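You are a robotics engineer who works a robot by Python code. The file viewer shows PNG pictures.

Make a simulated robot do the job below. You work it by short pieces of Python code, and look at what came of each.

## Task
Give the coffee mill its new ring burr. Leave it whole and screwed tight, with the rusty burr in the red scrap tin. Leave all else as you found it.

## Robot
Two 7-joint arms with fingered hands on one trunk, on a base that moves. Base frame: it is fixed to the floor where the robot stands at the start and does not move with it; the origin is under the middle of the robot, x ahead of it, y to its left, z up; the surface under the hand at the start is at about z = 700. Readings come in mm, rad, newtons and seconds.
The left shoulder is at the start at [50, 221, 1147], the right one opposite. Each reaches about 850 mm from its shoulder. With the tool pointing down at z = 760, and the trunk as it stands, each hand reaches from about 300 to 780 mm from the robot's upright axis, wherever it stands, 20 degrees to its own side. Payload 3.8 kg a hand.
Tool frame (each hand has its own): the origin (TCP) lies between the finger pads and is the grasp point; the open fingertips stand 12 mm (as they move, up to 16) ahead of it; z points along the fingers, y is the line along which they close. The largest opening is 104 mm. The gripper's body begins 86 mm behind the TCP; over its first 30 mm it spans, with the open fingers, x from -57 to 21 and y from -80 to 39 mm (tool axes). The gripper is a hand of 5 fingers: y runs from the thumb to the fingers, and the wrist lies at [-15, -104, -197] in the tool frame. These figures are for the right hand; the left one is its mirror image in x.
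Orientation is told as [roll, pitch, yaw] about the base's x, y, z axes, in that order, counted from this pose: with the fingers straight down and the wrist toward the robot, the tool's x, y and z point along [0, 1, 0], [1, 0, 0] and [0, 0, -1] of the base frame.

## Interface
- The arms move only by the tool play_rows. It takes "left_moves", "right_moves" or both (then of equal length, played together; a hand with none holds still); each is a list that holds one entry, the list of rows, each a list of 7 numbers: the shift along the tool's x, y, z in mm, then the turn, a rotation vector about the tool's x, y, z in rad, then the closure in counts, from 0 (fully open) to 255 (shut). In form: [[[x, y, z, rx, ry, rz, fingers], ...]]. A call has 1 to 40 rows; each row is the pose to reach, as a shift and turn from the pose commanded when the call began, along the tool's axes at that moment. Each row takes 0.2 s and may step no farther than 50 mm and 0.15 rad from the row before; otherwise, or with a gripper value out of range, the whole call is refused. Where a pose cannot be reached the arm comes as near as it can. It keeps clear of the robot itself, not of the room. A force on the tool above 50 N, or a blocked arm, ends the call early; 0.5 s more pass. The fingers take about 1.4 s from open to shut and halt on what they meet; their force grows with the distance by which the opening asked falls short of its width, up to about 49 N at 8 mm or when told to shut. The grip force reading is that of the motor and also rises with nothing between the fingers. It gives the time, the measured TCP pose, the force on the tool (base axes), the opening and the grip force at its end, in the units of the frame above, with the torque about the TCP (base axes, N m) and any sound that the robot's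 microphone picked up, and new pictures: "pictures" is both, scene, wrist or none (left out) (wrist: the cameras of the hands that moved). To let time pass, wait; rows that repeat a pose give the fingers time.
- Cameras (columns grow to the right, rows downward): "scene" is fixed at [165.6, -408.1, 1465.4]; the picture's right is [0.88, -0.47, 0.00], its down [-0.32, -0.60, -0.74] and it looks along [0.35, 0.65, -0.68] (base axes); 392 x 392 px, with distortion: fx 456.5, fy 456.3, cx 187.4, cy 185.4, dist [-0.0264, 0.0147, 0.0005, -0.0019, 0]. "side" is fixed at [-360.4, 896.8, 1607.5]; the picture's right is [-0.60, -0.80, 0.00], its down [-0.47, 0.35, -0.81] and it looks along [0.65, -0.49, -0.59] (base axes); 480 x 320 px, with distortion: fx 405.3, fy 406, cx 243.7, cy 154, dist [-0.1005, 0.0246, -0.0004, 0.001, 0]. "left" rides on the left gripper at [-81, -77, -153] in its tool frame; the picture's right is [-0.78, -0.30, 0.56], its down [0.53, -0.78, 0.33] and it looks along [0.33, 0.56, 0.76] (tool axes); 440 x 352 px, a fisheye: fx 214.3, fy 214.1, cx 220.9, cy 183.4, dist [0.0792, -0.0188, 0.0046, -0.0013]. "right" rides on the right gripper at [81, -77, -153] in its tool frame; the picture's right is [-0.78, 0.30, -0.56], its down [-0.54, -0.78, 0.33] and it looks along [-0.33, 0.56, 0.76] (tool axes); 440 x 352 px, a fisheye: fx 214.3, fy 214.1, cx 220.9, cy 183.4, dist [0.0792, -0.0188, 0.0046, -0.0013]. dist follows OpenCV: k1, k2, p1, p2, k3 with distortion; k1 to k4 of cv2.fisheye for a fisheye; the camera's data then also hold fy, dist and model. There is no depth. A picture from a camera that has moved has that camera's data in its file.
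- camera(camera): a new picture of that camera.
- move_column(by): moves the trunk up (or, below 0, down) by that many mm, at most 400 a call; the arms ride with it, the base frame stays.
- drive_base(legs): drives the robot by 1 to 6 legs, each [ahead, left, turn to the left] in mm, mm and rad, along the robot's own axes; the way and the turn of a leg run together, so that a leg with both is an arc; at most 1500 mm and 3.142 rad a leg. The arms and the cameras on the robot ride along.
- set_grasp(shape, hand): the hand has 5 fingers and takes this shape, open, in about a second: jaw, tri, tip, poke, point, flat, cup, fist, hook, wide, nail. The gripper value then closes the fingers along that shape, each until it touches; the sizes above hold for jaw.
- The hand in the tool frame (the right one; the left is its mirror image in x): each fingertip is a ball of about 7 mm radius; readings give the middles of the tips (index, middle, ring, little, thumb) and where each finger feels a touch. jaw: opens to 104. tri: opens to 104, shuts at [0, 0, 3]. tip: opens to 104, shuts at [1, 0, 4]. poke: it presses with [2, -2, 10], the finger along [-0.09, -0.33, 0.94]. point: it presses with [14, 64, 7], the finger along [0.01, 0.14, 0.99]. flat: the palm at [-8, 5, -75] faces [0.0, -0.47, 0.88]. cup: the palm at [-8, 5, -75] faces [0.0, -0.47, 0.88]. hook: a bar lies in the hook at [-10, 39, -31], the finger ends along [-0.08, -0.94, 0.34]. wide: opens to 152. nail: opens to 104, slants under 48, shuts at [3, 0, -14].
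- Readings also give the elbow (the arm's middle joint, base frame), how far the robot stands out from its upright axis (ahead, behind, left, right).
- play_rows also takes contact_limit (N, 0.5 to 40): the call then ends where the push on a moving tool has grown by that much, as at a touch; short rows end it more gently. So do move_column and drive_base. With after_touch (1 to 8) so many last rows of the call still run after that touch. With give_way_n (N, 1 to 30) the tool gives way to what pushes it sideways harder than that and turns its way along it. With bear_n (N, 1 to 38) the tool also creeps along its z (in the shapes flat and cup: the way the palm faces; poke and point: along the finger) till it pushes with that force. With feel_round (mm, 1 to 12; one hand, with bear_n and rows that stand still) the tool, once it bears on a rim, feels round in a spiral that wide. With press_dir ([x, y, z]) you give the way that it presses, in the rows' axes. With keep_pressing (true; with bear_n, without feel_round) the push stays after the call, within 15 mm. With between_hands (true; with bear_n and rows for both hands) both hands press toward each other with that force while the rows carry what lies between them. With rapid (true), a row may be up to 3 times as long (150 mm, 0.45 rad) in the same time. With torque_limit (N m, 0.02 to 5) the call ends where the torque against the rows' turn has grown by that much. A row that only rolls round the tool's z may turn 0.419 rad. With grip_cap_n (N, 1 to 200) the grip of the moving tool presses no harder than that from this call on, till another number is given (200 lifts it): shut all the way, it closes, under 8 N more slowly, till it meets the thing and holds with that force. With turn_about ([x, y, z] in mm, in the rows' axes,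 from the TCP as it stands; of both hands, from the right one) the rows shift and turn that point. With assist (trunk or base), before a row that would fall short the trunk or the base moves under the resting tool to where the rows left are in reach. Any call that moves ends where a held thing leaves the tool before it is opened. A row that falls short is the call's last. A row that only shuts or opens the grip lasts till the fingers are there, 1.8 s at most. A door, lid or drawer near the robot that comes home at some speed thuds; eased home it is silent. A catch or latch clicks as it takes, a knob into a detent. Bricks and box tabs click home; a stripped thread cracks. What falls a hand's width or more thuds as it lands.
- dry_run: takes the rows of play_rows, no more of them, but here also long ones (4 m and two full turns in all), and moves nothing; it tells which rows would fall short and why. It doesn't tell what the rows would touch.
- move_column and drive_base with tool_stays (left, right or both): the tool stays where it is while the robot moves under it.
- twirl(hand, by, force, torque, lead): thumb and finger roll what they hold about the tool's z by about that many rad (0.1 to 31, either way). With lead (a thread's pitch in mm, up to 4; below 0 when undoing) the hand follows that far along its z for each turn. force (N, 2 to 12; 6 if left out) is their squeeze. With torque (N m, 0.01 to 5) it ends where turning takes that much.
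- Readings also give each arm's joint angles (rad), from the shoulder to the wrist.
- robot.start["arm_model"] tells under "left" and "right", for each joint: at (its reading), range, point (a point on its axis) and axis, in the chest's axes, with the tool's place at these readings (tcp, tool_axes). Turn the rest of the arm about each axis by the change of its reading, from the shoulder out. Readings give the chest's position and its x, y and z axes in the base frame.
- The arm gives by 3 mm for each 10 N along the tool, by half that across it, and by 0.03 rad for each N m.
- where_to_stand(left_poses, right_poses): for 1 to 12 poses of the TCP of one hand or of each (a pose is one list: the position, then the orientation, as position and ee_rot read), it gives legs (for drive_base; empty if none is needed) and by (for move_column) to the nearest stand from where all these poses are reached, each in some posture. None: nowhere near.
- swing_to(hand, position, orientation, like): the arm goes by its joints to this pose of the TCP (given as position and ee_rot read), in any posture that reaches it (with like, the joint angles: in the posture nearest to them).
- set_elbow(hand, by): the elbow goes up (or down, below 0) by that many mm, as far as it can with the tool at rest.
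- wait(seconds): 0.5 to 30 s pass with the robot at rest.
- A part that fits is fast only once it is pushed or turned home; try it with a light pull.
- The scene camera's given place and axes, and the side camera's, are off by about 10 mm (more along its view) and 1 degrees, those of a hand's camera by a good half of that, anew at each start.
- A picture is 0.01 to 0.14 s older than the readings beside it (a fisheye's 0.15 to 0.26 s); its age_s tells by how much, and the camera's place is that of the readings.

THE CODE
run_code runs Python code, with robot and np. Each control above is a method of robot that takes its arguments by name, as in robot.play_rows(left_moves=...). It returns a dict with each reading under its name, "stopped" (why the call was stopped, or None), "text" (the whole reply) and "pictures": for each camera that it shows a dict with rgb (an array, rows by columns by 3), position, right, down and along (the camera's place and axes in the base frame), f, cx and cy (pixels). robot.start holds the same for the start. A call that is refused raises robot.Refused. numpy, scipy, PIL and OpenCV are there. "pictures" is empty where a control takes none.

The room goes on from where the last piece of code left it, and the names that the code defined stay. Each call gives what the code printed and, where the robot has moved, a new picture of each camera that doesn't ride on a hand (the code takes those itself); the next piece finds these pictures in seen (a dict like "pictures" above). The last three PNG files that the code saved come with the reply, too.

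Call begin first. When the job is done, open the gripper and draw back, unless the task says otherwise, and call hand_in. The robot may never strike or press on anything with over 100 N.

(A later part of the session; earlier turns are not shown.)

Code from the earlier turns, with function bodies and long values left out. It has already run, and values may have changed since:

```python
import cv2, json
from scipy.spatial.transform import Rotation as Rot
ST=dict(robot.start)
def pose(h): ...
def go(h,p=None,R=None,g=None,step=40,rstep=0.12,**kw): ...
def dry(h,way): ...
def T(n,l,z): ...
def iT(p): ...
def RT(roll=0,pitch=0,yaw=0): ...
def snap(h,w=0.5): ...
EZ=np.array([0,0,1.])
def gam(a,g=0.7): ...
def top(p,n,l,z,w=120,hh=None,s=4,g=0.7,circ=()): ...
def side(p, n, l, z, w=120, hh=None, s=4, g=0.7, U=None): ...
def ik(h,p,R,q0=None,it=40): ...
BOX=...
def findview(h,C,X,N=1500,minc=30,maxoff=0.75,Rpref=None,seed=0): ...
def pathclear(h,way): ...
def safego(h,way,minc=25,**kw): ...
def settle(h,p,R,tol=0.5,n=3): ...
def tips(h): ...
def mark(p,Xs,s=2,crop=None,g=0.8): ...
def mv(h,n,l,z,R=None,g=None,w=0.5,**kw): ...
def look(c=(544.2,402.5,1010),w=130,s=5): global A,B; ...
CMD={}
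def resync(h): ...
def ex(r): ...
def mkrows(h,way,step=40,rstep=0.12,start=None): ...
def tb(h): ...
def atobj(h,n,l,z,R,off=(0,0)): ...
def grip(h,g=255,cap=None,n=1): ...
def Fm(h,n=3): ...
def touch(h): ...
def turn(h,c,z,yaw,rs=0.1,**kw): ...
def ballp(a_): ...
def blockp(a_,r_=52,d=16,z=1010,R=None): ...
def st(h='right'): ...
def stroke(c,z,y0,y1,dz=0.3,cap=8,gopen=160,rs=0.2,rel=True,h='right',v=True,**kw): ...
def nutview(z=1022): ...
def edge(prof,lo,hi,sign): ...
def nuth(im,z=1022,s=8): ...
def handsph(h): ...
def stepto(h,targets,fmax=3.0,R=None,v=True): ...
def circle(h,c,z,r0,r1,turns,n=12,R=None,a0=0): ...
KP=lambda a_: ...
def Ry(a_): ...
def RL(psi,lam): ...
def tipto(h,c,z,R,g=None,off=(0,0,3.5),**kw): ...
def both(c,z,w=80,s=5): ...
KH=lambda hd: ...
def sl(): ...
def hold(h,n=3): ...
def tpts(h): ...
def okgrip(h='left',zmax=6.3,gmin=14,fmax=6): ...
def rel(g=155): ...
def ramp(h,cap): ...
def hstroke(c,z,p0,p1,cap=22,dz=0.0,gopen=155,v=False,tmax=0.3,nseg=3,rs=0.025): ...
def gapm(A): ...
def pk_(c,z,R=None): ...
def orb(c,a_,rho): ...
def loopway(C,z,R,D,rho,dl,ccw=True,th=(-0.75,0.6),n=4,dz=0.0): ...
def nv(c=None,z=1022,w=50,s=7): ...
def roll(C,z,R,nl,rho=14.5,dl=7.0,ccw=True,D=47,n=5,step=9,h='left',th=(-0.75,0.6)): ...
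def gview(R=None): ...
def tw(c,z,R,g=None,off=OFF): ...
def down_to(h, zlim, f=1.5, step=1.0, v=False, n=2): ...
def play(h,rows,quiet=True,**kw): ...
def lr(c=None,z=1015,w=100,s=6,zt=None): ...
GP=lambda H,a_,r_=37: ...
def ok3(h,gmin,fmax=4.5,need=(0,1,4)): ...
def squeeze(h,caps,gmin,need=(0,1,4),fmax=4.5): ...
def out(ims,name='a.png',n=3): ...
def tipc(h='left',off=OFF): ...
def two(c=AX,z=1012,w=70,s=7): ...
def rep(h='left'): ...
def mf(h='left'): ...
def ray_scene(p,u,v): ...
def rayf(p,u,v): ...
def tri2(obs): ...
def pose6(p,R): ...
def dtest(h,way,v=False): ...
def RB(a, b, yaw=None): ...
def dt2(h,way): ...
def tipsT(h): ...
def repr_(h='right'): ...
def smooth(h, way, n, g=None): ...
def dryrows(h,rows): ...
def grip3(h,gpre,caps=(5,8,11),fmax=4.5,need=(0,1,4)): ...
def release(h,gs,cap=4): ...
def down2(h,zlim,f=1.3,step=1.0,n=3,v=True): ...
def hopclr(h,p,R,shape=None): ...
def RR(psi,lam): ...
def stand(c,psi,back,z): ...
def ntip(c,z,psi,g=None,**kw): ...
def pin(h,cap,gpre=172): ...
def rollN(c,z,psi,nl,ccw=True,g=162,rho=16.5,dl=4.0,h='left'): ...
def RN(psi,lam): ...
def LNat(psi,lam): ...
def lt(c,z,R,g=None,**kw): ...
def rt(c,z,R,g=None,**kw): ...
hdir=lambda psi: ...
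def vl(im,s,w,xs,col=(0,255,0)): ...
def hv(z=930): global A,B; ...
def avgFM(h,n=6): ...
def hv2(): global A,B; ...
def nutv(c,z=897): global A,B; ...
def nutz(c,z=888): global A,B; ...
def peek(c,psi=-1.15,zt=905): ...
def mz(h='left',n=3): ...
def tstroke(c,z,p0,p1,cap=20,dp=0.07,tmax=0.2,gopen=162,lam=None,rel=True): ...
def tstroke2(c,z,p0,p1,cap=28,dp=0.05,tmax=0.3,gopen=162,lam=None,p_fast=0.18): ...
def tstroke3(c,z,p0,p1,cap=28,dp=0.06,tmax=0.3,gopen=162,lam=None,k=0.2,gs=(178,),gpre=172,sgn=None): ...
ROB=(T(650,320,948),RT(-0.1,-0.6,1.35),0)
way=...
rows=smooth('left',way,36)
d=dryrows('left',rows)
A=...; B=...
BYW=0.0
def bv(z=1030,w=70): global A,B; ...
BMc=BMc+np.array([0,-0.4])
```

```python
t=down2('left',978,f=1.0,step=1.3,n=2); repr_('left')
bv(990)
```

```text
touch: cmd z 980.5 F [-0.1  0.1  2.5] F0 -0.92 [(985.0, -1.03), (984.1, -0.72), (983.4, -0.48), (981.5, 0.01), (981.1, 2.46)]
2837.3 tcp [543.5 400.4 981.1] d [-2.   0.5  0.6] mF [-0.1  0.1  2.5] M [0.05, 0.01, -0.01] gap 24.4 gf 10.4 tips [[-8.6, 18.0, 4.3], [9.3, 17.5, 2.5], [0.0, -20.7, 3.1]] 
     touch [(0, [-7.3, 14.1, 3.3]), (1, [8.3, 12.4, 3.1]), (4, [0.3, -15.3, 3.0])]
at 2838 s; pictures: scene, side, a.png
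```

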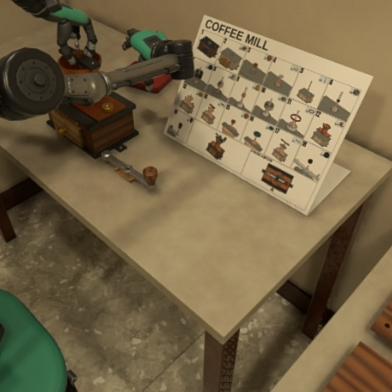

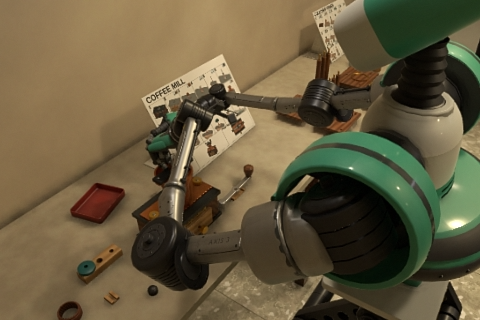

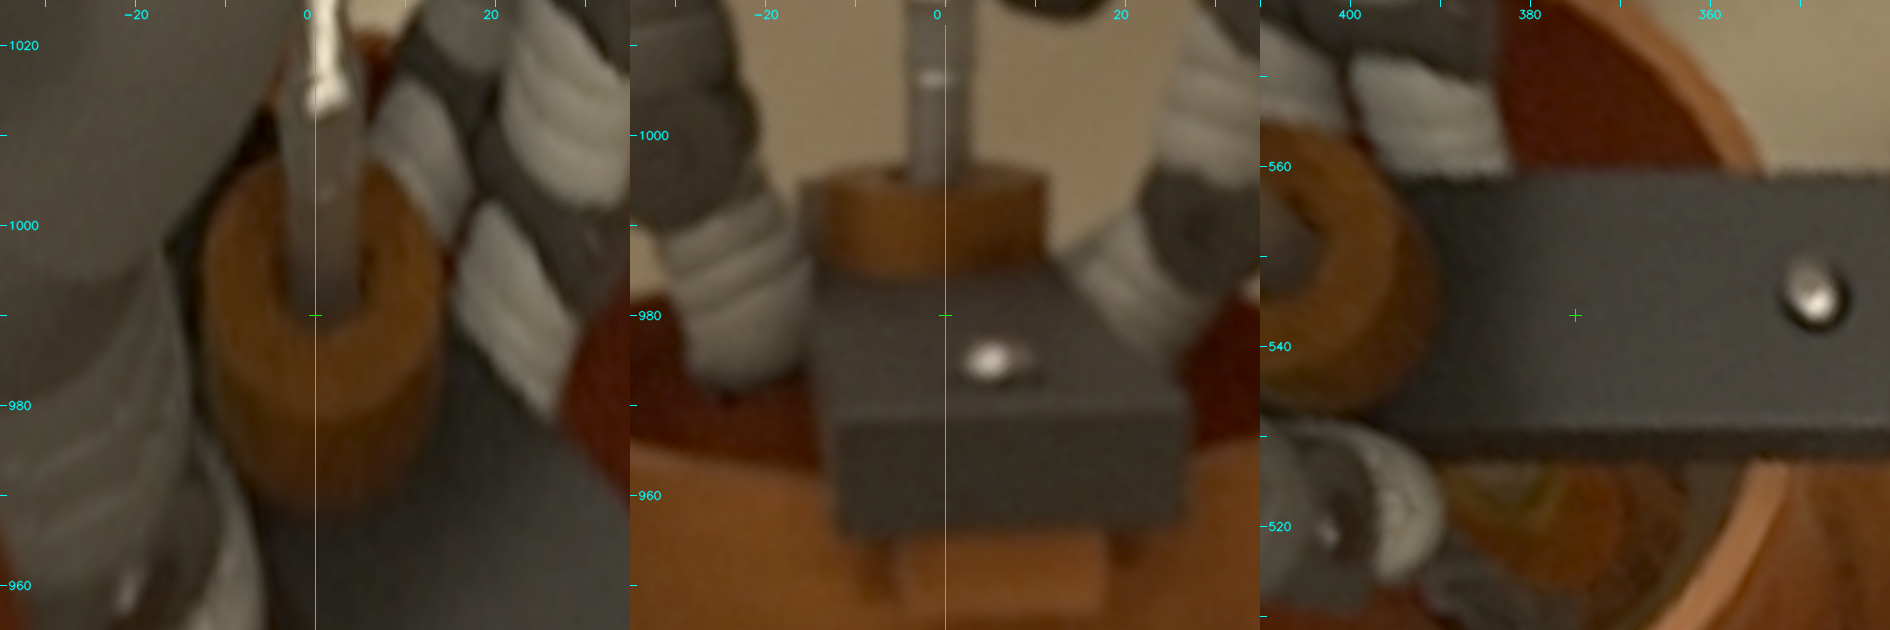

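```python
go('left',T(*BMc,981.3),RT(0,0,BYW))
release('left',[172,150],cap=4); repr_('left')
r=go('left',T(*BMc,1060),RT(0,0,0),150,step=12,contact_limit=3); hold('left',2)
A=snap('left',0); B=snap('right',0)
out([side(B,543.5,402,1000,90,90,8),top(A,543.5,402,985,150,120,6)],'a.png')
wayL=[(T(545,500,1065),RT(0,0,0),110),(T(617.5,670,1000),RT(0,0,-0.2),110),(T(617.5,670,850),RT(0,0,-0.2),110)]
r=safego('left',wayL,minc=5,step=30); hold('left',3); repr_('left')
A=snap('left',0); print(iT(A['position']))
out([top(A,617.5,670,812.5,120,120,6,circ=(20,)),gam(cv2.resize(A['rgb'],None,fx=2,fy=2),0.7)],'b.png')
```

```text
2843.5 tcp [543.4 400.6 981.2] d [-2.1  0.7 -0.1] mF [ 0.1 -0.5  0.6] M [-0.03, 0.01, -0.02] gap 41.9 gf 0.0 tips [[-9.0, 27.9, 4.1], [9.1, 29.3, 3.8], [0.0, -29.0, 3.1]] 
     touch [] 
clear hand 34 bridgep arm 187 bridgep ikerr 0.002
2853.9 tcp [617.6 672.5 849.7] d [ 0.1  2.5 -0.3] mF [0.  0.2 0.2] M [0.0, -0.03, -0.01] gap 57.2 gf 0.1 tips [[-9.1, 36.0, 4.3], [8.1, 35.9, 4.3], [-0.7, -37.0, 2.6]] 
     touch [] 
[ 520.8  604.7 1002.1]
at 2854 s; pictures: scene, side, a.png, b.png
```

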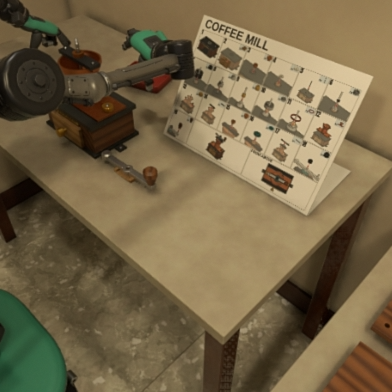

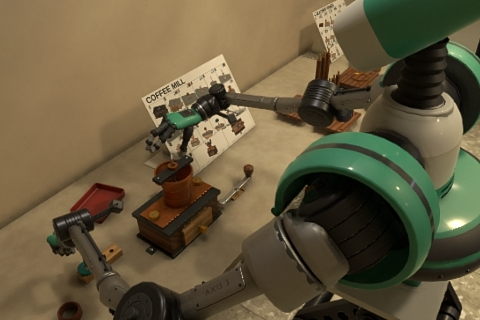

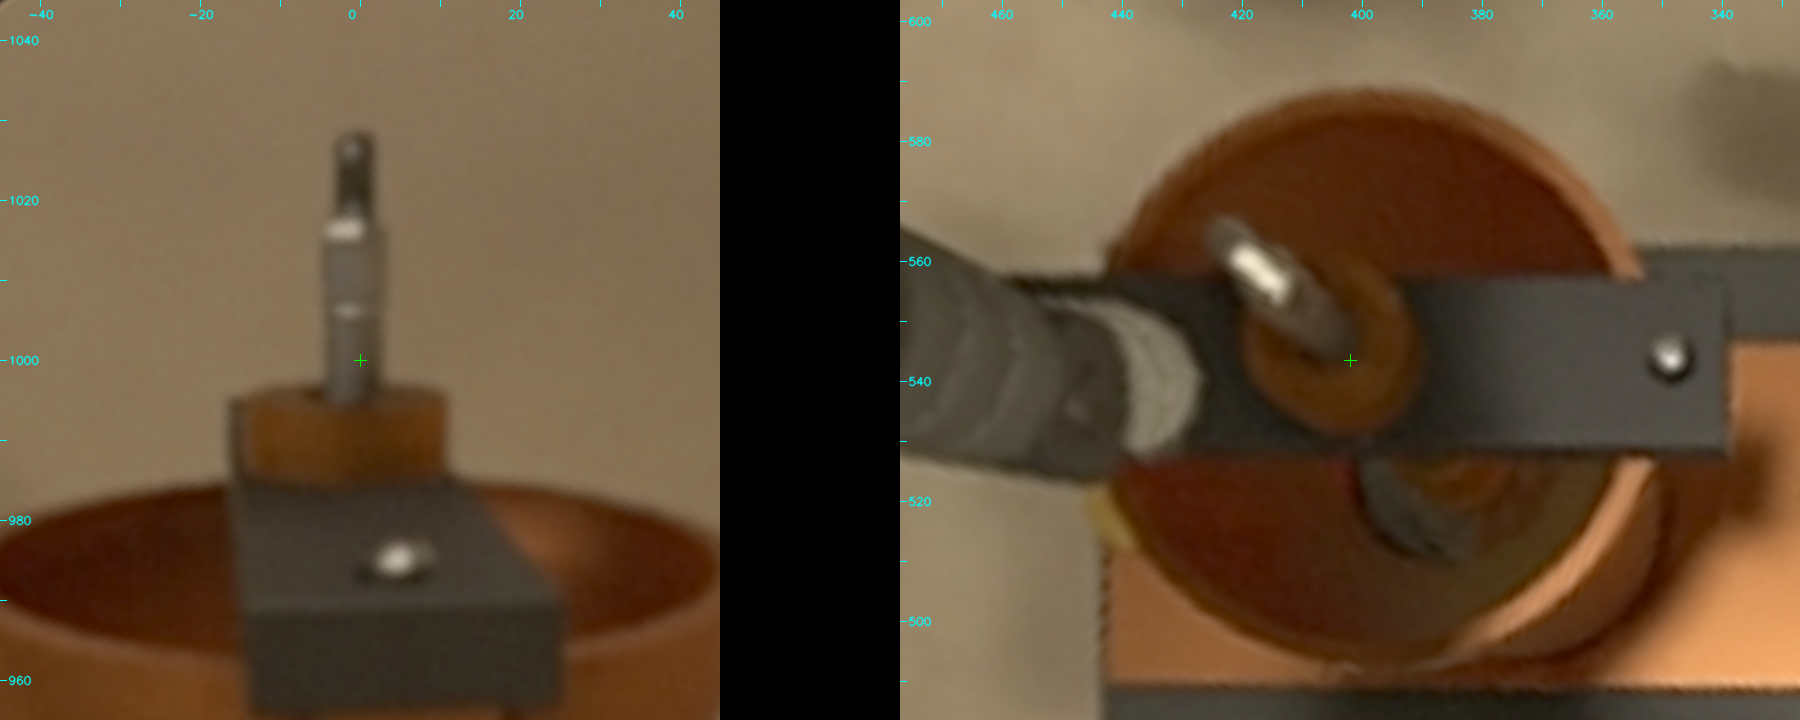

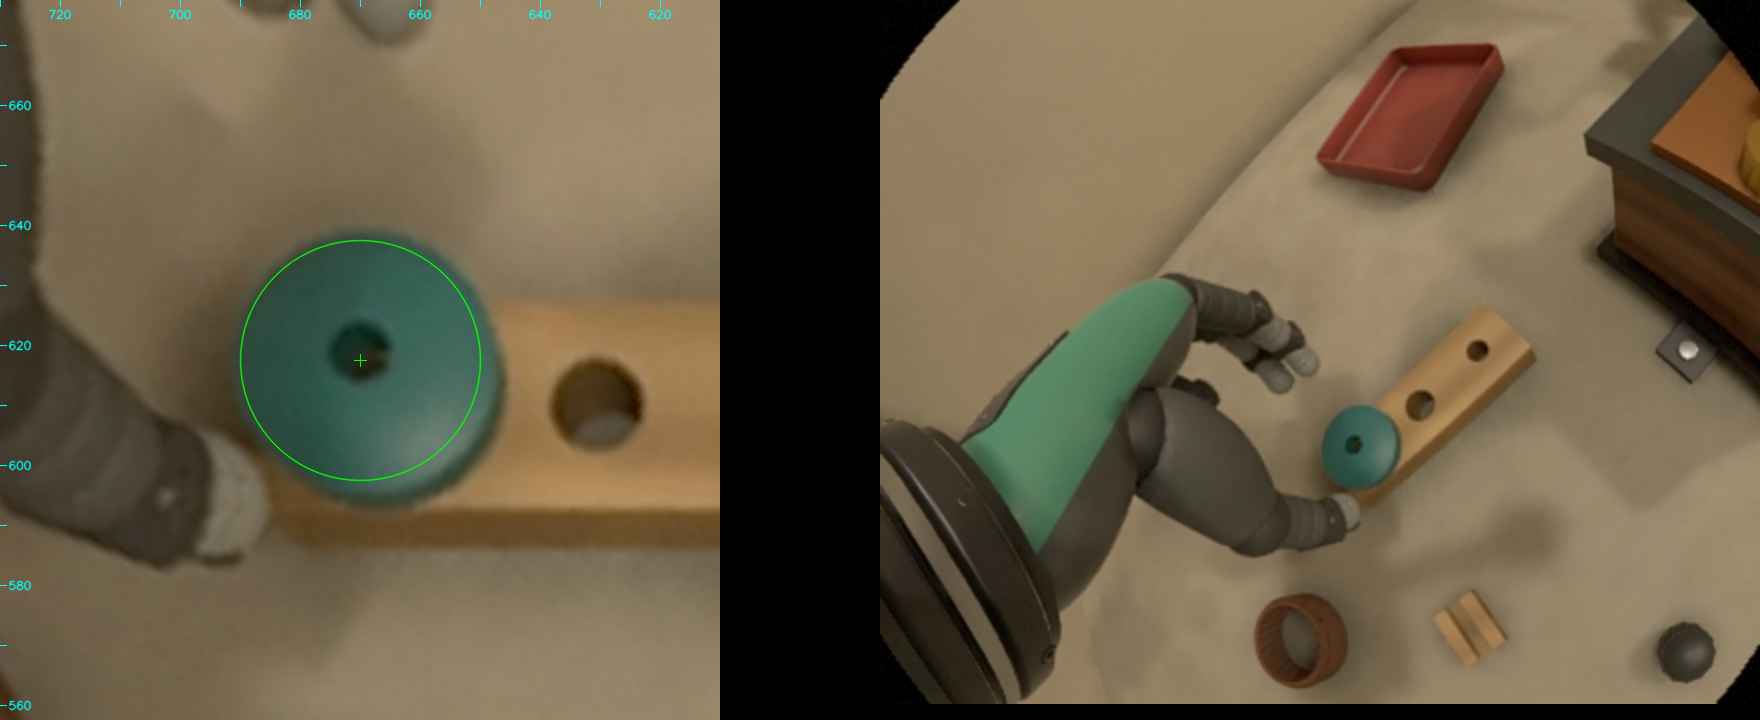

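```python
RTe=RT(0,0,-0.2); TPc=np.array([617.4,668.6])
r=go('left',T(*TPc,808.5),RTe,105,step=8,contact_limit=2.5); hold('left',3); repr_('left')
A0=snap('left',0); ok=False
if not r.get('stopped'): ok=grip3('left',125,(5,9))
A=snap('left',0); print(ok)
ims=[top(A0,617.5,670,812.5,100,100,6,circ=(21,)),top(A,617.5,670,812.5,100,100,6,circ=(21,))]
if ok:
    go('left',T(*TPc,816),RTe,step=3); hold('left',3); repr_('left')
    go('left',T(*TPc,850),RTe,step=8); hold('left',3); repr_('left')
    A1=snap('left',0); p=iT(pose('left')[0]); ims.append(top(A1,p[0],p[1],p[2]+4,100,100,6,circ=(21,)))
out(ims,'a.png')
```

```text
2859.0 tcp [615.9 670.1 808.4] d [-1.5  1.5 -0.1] mF [0.4 0.1 0. ] M [-0.02, 0.02, 0.0] gap 60.7 gf 0.0 tips [[-7.7, 36.8, 3.8], [8.5, 37.4, 4.1], [-0.2, -38.1, 2.5]] 
     touch [] 
2863.9 tcp [615.9 670.1 808.3] d [-1.5  1.5 -0.2] mF [-0.   0.1  0.1] M [-0.01, 0.0, 0.01] gap 38.0 gf 9.4 tips [[-9.1, 25.4, 3.4], [8.8, 25.0, 3.2], [0.6, -27.0, 3.3]] 
     touch [(0, [-5.6, 21.0, 4.3]), (1, [5.8, 19.6, 2.8]), (4, [0.0, -21.9, 3.7])] 
True
2866.2 tcp [618.  671.1 816. ] d [0.6 2.5 0. ] mF [-0.3 -0.3 -0.1] M [0.0, 0.01, -0.02] gap 38.0 gf 9.1 tips [[-9.1, 25.4, 3.4], [8.8, 25.0, 3.2], [0.6, -27.0, 3.3]] 
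     touch [(0, [-5.7, 21.6, 3.0]), (1, [6.0, 20.3, 3.3]), (4, [-0.5, -21.9, 3.3])] 
2868.4 tcp [618.  668.3 850.1] d [ 0.6 -0.3  0.1] mF [-0.2 -0.1 -0.4] M [0.02, 0.0, 0.02] gap 38.0 gf 9.0 tips [[-9.1, 25.4, 3.4], [8.8, 25.0, 3.2], [0.6, -27.0, 3.3]] 
     touch [(0, [-5.6, 20.3, 4.2]), (1, [6.5, 20.1, 4.0]), (4, [-0.7, -22.3, 3.0])]
at 2869 s; pictures: scene, side, a.png
```

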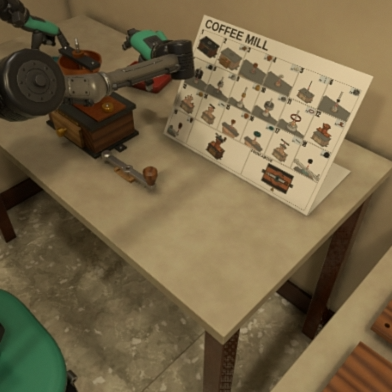

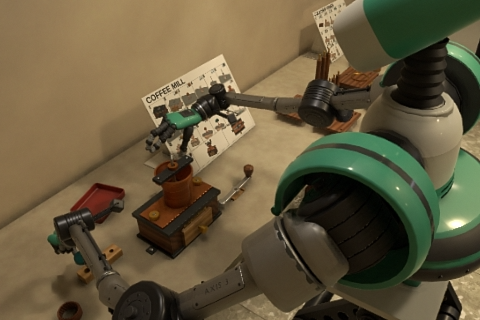

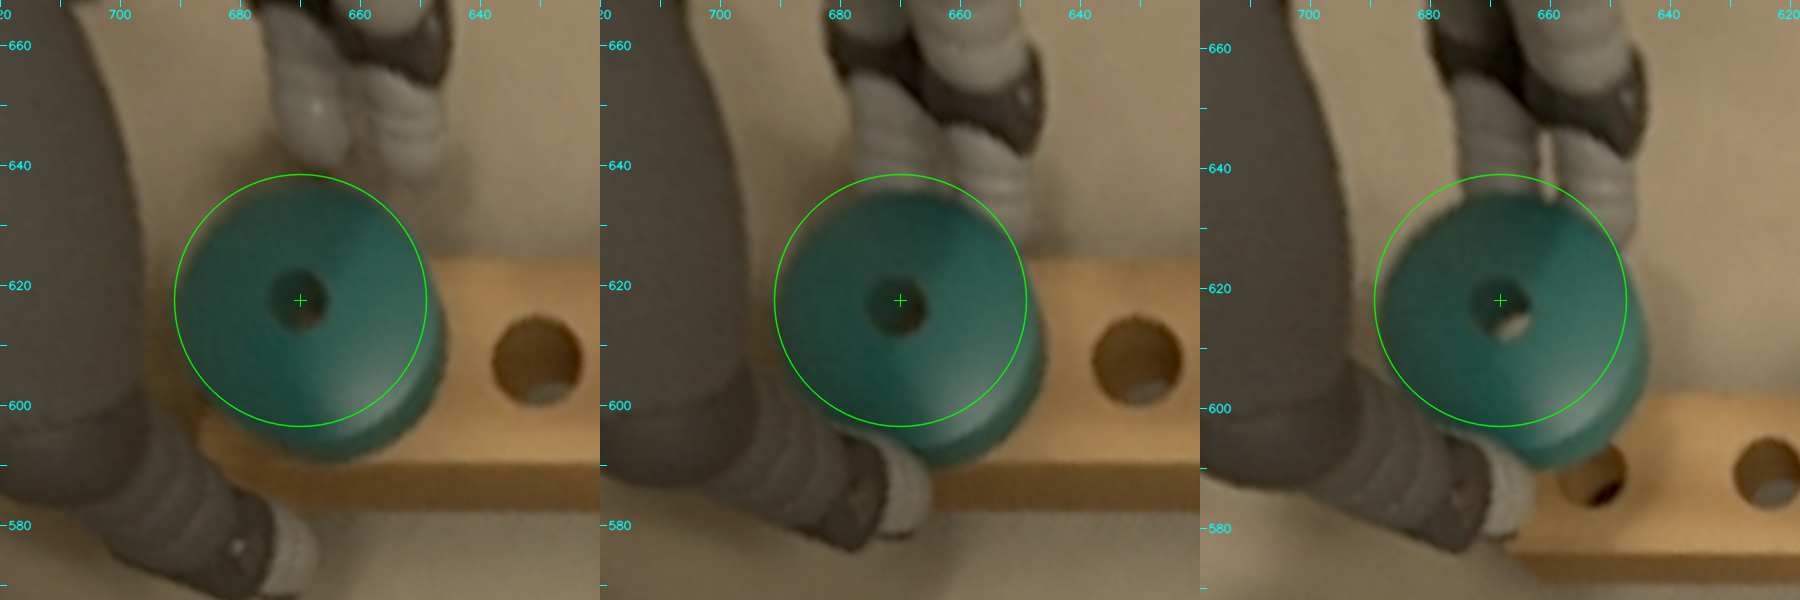

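```python
TMc=np.array([545.6,400.6])
way=[(T(610,668,960),RTe),(T(585,600,1060),RT(0,0,-0.15)),(T(555,480,1070),RT(0,0,-0.05)),(T(*TMc,1070),RT(0,0,0))]
rows=smooth('left',way,30); d=dryrows('left',rows); print(d)
if 'every row' in d:
    r=play('left',rows); hold('left',2)
    go('left',T(*TMc,1040),RT(0,0,0),step=8,contact_limit=2); hold('left',3); repr_('left')
    bv(1030)
```

```text
every row is in reach
2880.3 tcp [ 544.6  402.3 1040.5] d [-1.   1.7  0.5] mF [-0.1 -0.2 -0.4] M [-0.01, 0.01, 0.01] gap 36.2 gf 9.3 tips [[-9.0, 25.1, 4.4], [9.0, 24.3, 2.4], [0.3, -28.4, 2.8]] 
     touch [(0, [-5.8, 20.0, 3.6]), (1, [6.4, 20.1, 3.6]), (4, [-0.5, -21.2, 3.5])]
at 2881 s; pictures: scene, side, a.png
```

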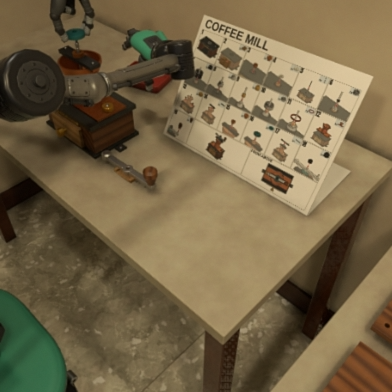

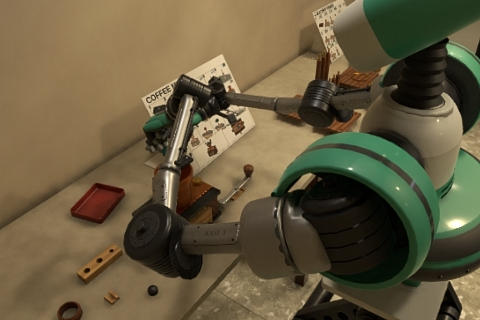

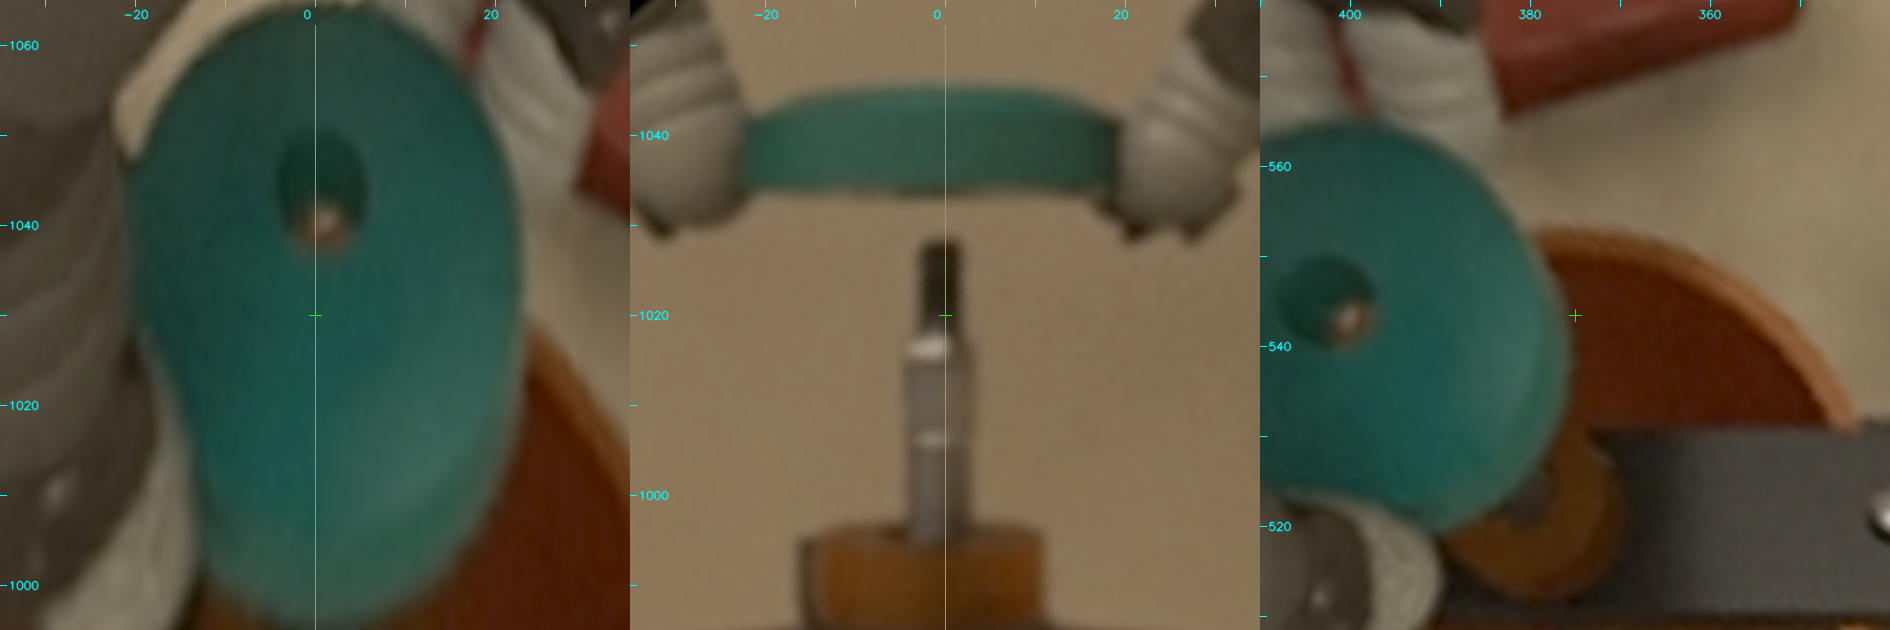

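```python
TMc=TMc+np.array([0.3,-0.2]); go('left',T(*TMc,1039),RT(0,0,0))
t=down2('left',999,f=0.8,step=1.8,n=2); repr_('left')
bv(1010)
```

```text
touch: cmd z 1008.4 F [0.3 0.1 0.5] F0 -0.49 [(1015.8, 0.23), (1013.2, 0.0), (1011.8, -0.13), (1010.2, -0.39), (1008.1, 0.51)]
2897.4 tcp [ 544.4  401.5 1008.1] d [-1.5  1.1 -0.3] mF [0.3 0.1 0.5] M [-0.02, 0.0, 0.0] gap 35.3 gf 9.0 tips [[-8.6, 24.1, 4.2], [9.0, 24.2, 5.1], [0.3, -28.0, 2.4]] 
     touch [(0, [-5.7, 20.5, 2.9]), (1, [6.0, 19.3, 4.1]), (4, [-0.3, -22.3, 2.9])]
at 2898 s; pictures: scene, side, a.png
```

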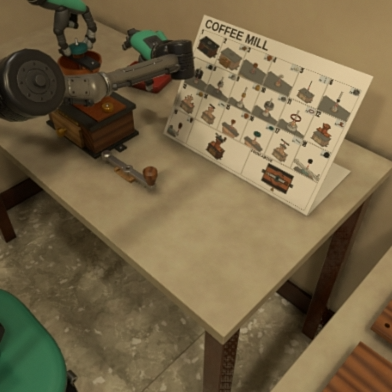

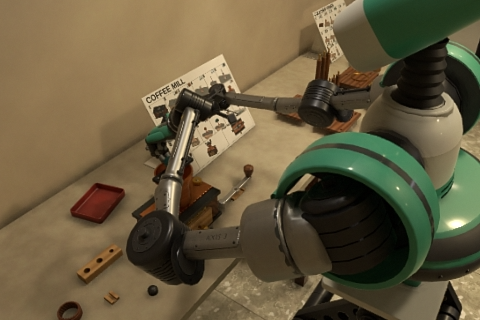

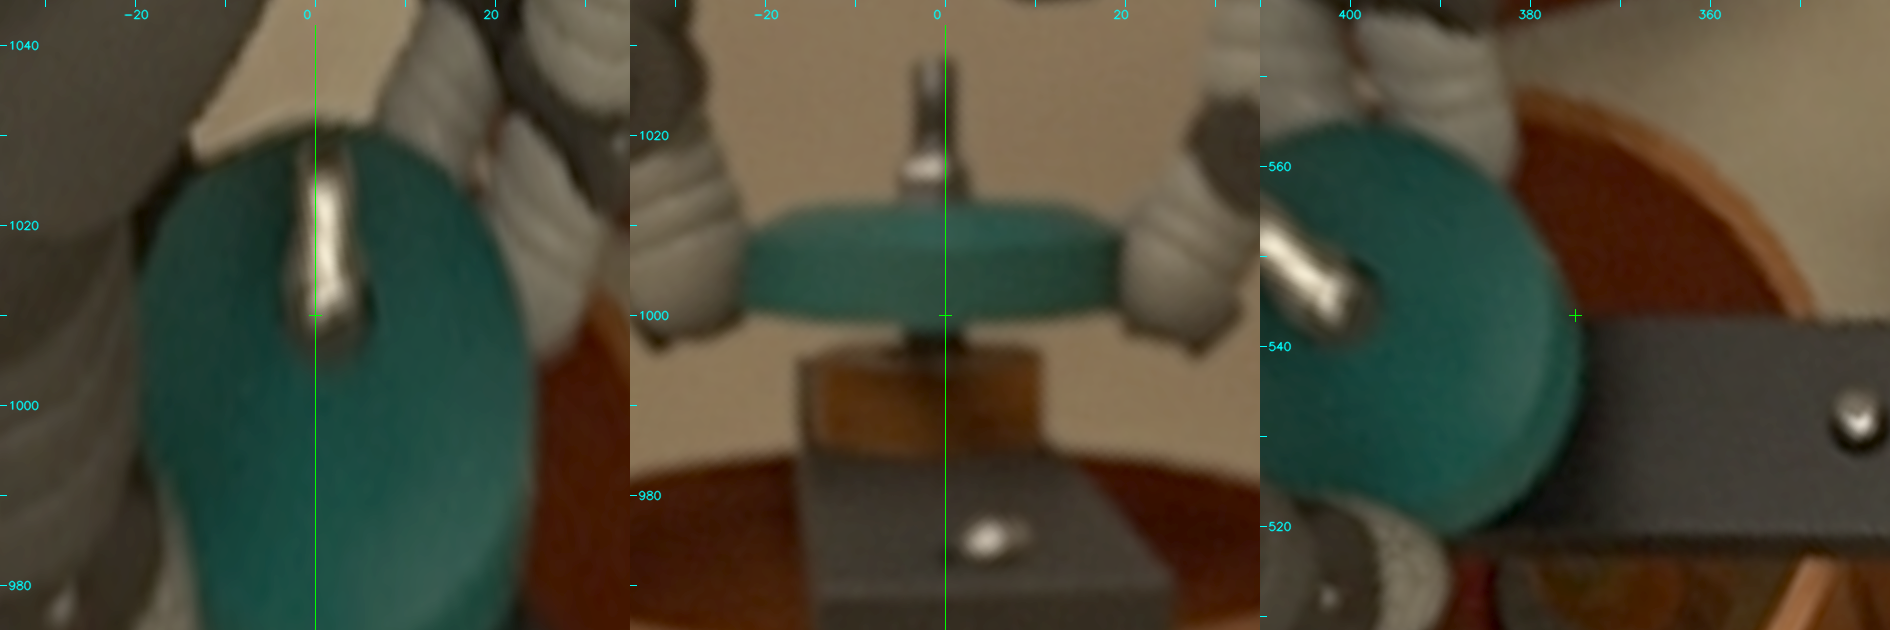

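```python
t=down2('left',999,f=1.5,step=1.3,n=2); repr_('left')
B0=snap('right',0)
p=CMD['left'][0]; go('left',p+EZ*0.6,RT(0,0,0))
release('left',[135,110],cap=3); repr_('left')
r=go('left',T(*TMc,1065),RT(0,0,0),110,step=12,contact_limit=3); hold('left',2)
A=snap('left',0); B=snap('right',0)
out([side(B0,543.5,402,1005,70,70,9),side(B,543.5,402,1005,70,70,9),side(A,543.5,402,1010,70,70,9)],'a.png')
```

```text
touch: cmd z 1000.6 F [0.2 0.1 2.5] F0 -0.27 [(1005.2, -0.33), (1004.7, 0.29), (1003.8, -0.22), (1001.4, 0.85), (1001.1, 2.52)]
2905.4 tcp [ 544.7  403.1 1001.1] d [-1.2  2.7  0.5] mF [0.2 0.1 2.5] M [0.0, -0.03, -0.05] gap 36.0 gf 9.1 tips [[-9.0, 25.3, 4.0], [9.3, 24.1, 4.4], [0.6, -26.1, 2.3]] 
     touch [(0, [-7.0, 20.5, 4.7]), (1, [6.5, 20.3, 3.7]), (4, [0.0, -21.4, 3.7])] 
2909.6 tcp [ 545.7  402.4 1001.4] d [-0.2  2.   0.2] mF [-0.1 -0.3  0.2] M [0.01, -0.01, -0.02] gap 59.3 gf 0.1 tips [[-8.8, 37.3, 4.1], [9.4, 35.8, 3.1], [-0.4, -38.4, 3.4]] 
     touch []
at 2913 s; pictures: scene, side, a.png
```

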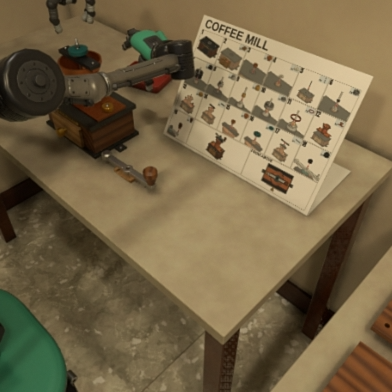

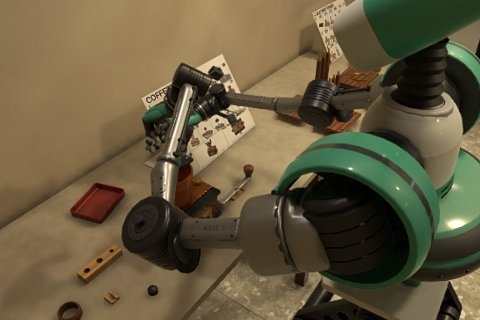

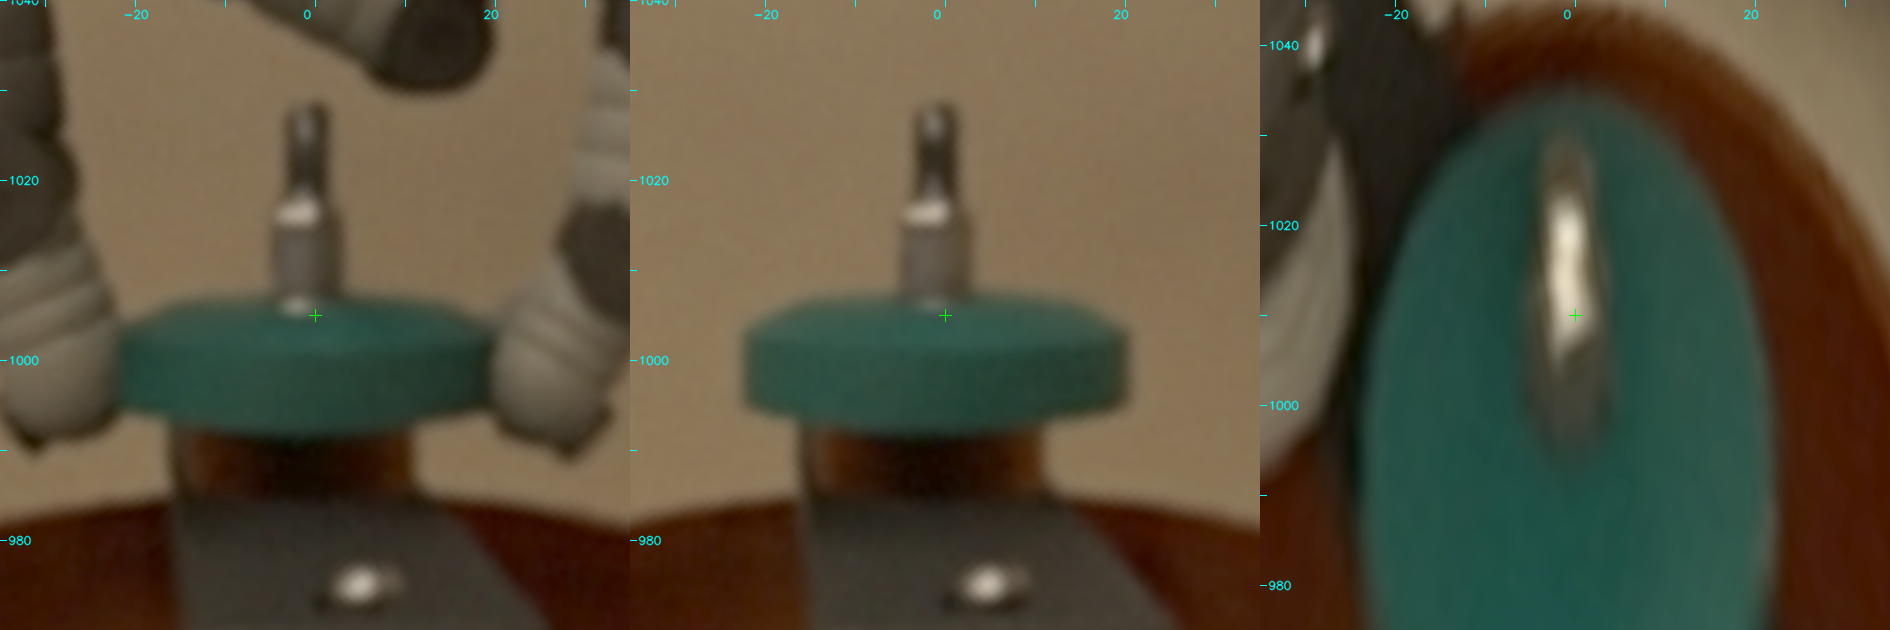

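```python
BOX.pop('bridgep',None); BOX['crank']=([520,380,970],[567,425,1030])
way=[(T(480,330,1065),RT(0,0,0),120),(T(470,230,1000),RT(0,0,0),120),(T(494,203,900),RT(0,0,0),120),(T(494,203,801),RT(0,0,0),120)]
# first take the right hand out of the way
wr=[(T(640,250,990),RT(-0.05,-0.4,1.2),0),(T(590,60,980),RT(0,0,1.2),0),(T(600,50,900),RT(0,0,1.3),0)]
r=safego('right',wr,minc=15,step=30); hold('right',2)
B=snap('right',0); print(iT(B['position']))
pathclear('left',way); dry('left',way)
q=ST['left_joint angles']; p0,Ra=pose('left')
for i,row in enumerate(mkrows('left',way,25,0.1)):
    p=p0+Ra@row[:3]; R=Ra@Rot.from_rotvec(row[3:6]).as_matrix(); q,e,J=ik('left',p,R,q)
    if i%3==0: print(np.round(iT(p)),np.round(q,2).tolist(),round(e,3),np.round(iT(J[3][0])))
out([top(B,494,203,802.5,200,90,7),gam(cv2.resize(B['rgb'],None,fx=2,fy=2),0.7)],'a.png',1)
```

```text
clear hand 16 sheet3 arm 67 sheet3 ikerr 0.02
NOT MOVED right hand would fall short: row 13 (row 13: the arm is stretched; short by 10.0 mm and 0.017 rad; the last pose is in reach with the trunk moved by -150.0 mm; with assist the robot looks for a place from which the rows are in reach)
right fingertips at the last pose, as now bent (base frame): [[544.0, 287.0, 896.0], [560.0, 290.0, 896.0], [580.0, 224.0, 956.0], [591.0, 224.0, 962.0], [557.0, 171.0, 898.0]]
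[ 521.1  207.9 1023.2]
clear hand 9 table arm 106 hop ikerr 0.0
every row is in reach
left fingertips at the last pose, as now bent (base frame): [[443.0, 347.0, 797.0], [437.0, 364.0, 797.0], [391.0, 367.0, 856.0], [387.0, 377.0, 863.0], [369.0, 334.0, 798.0]]
[ 527.  383. 1064.] [1.13, 0.29, -1.03, 1.7, 0.52, -1.68, 1.03] 0.0 [ 284.  674. 1144.]
[ 477.  331. 1064.] [1.12, 0.17, -1.1, 1.76, 0.47, -1.79, 1.16] 0.0 [ 287.  640. 1138.]
[ 471.  271. 1025.] [1.1, 0.01, -1.2, 1.58, 0.39, -1.72, 1.22] 0.0 [ 283.  592. 1131.]
[472. 225. 979.] [1.07, -0.12, -1.27, 1.38, 0.33, -1.6, 1.27] 0.0 [ 273.  552. 1125.]
[486. 209. 919.] [1.02, -0.2, -1.33, 1.16, 0.29, -1.43, 1.29] 0.0 [ 260.  531. 1115.]
[491. 204. 850.] [0.96, -0.27, -1.39, 0.93, 0.23, -1.25, 1.32] 0.0 [ 243.  511. 1102.]
at 2917 s; pictures: scene, side, a.png
```

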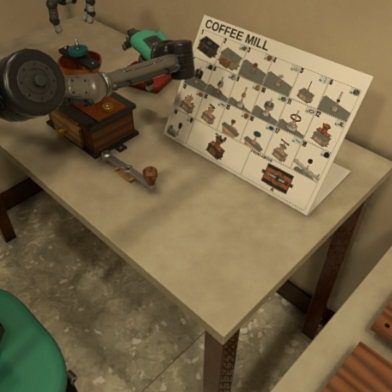

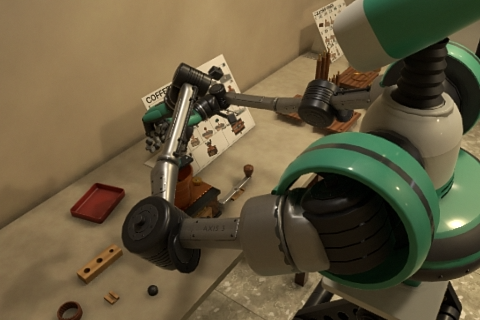

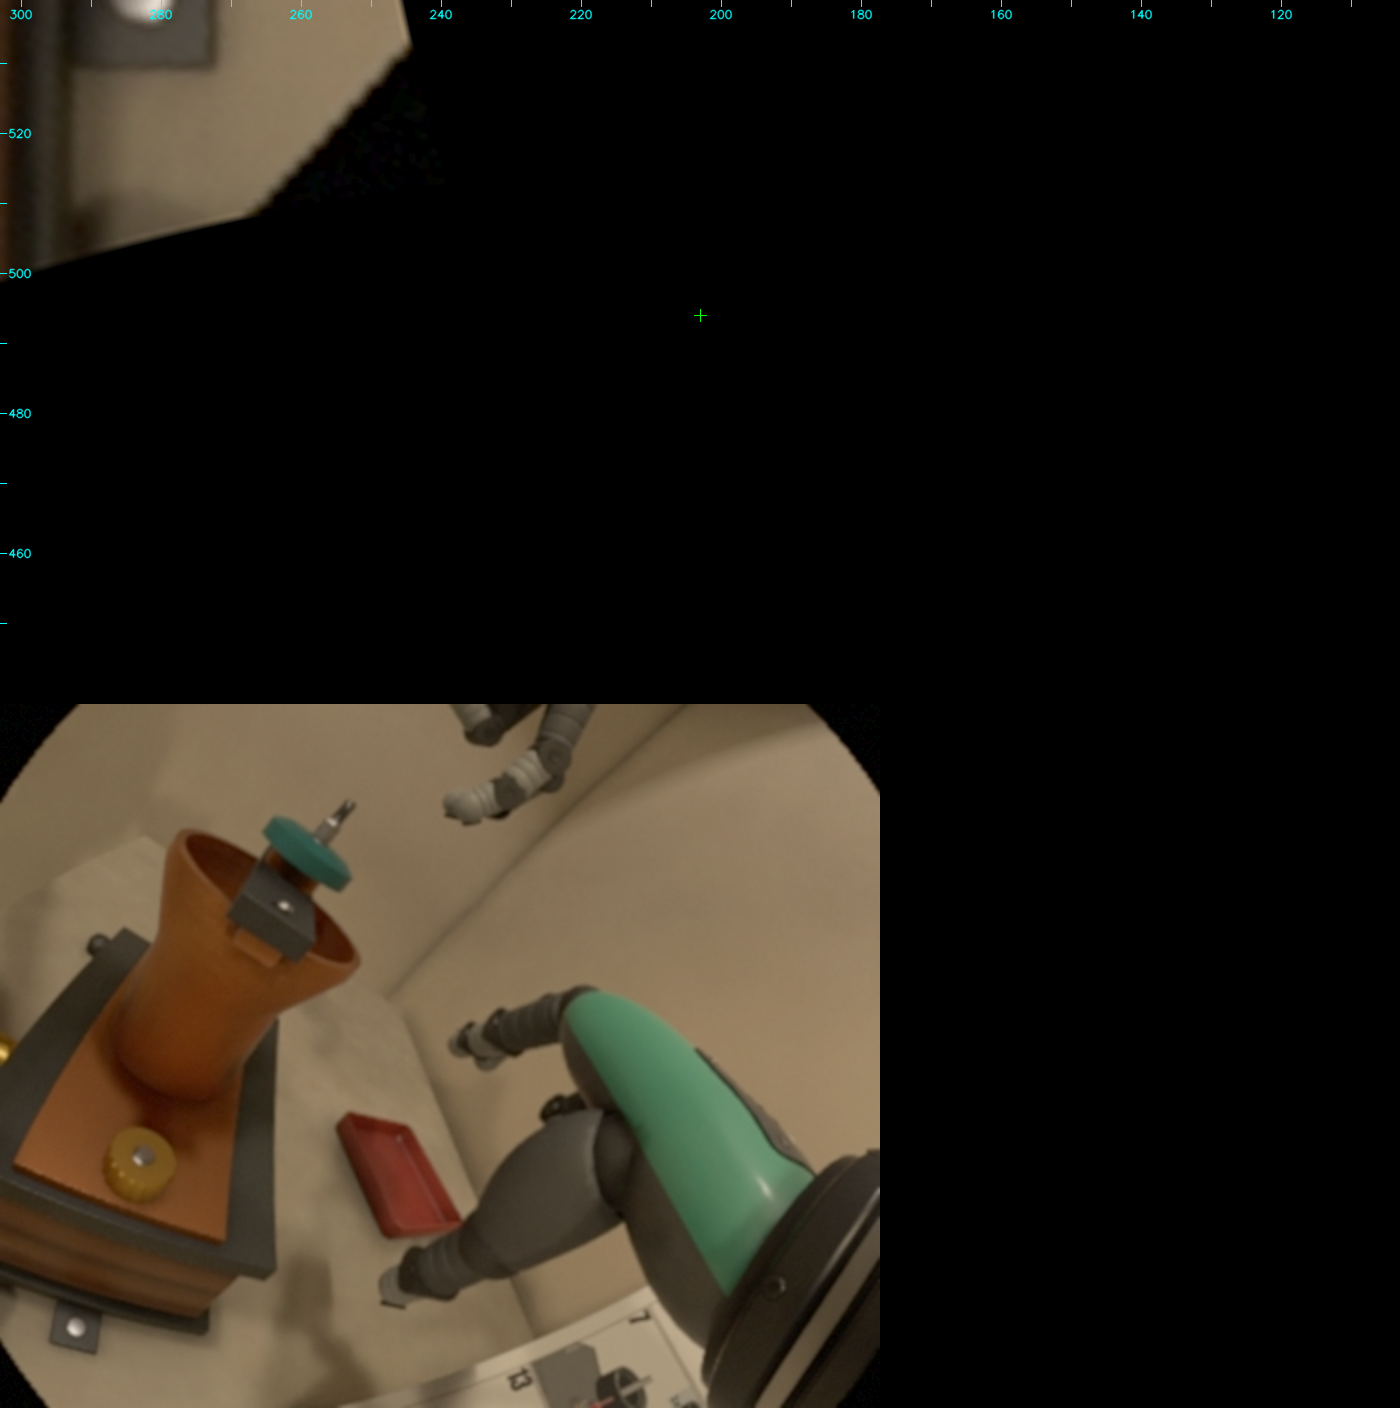

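```python
wr=[(T(630,250,1000),RT(-0.05,-0.4,1.2),0),(T(570,90,1000),RT(0,0,1.1),0),(T(550,0,960),RT(0,0,1.0),0)]
r=safego('right',wr,minc=12,step=30); hold('right',2)
if r is not None:
    way=[(T(480,330,1065),RT(0,0,0),120),(T(470,230,1000),RT(0,0,0),120),(T(494,203,900),RT(0,0,0),120),(T(494,203,850),RT(0,0,0),120)]
    r=safego('left',way,minc=-5,step=30); hold('left',3); repr_('left')
A=snap('left',0); B=snap('right',0); print(iT(A['position']),iT(B['position']))
out([top(A,494,203,802.5,200,80,7),top(B,494,203,802.5,200,80,7)],'a.png',1)
```

```text
clear hand 28 sheet3 arm 70 sheet3 ikerr 0.002
clear hand 21 crank arm 116 hop ikerr 0.0
2926.6 tcp [489.8 204.8 849.3] d [-4.2  1.8 -0.7] mF [-0.3  0.1 -0.1] M [-0.02, 0.0, -0.02] gap 54.7 gf 0.0 tips [[-9.5, 34.2, 4.5], [9.3, 33.8, 4.1], [0.1, -35.3, 3.2]] 
     touch [] 
[406.9 119.4 999.8] [ 437.   -15.3 1106. ]
at 2927 s; pictures: scene, side, a.png
```

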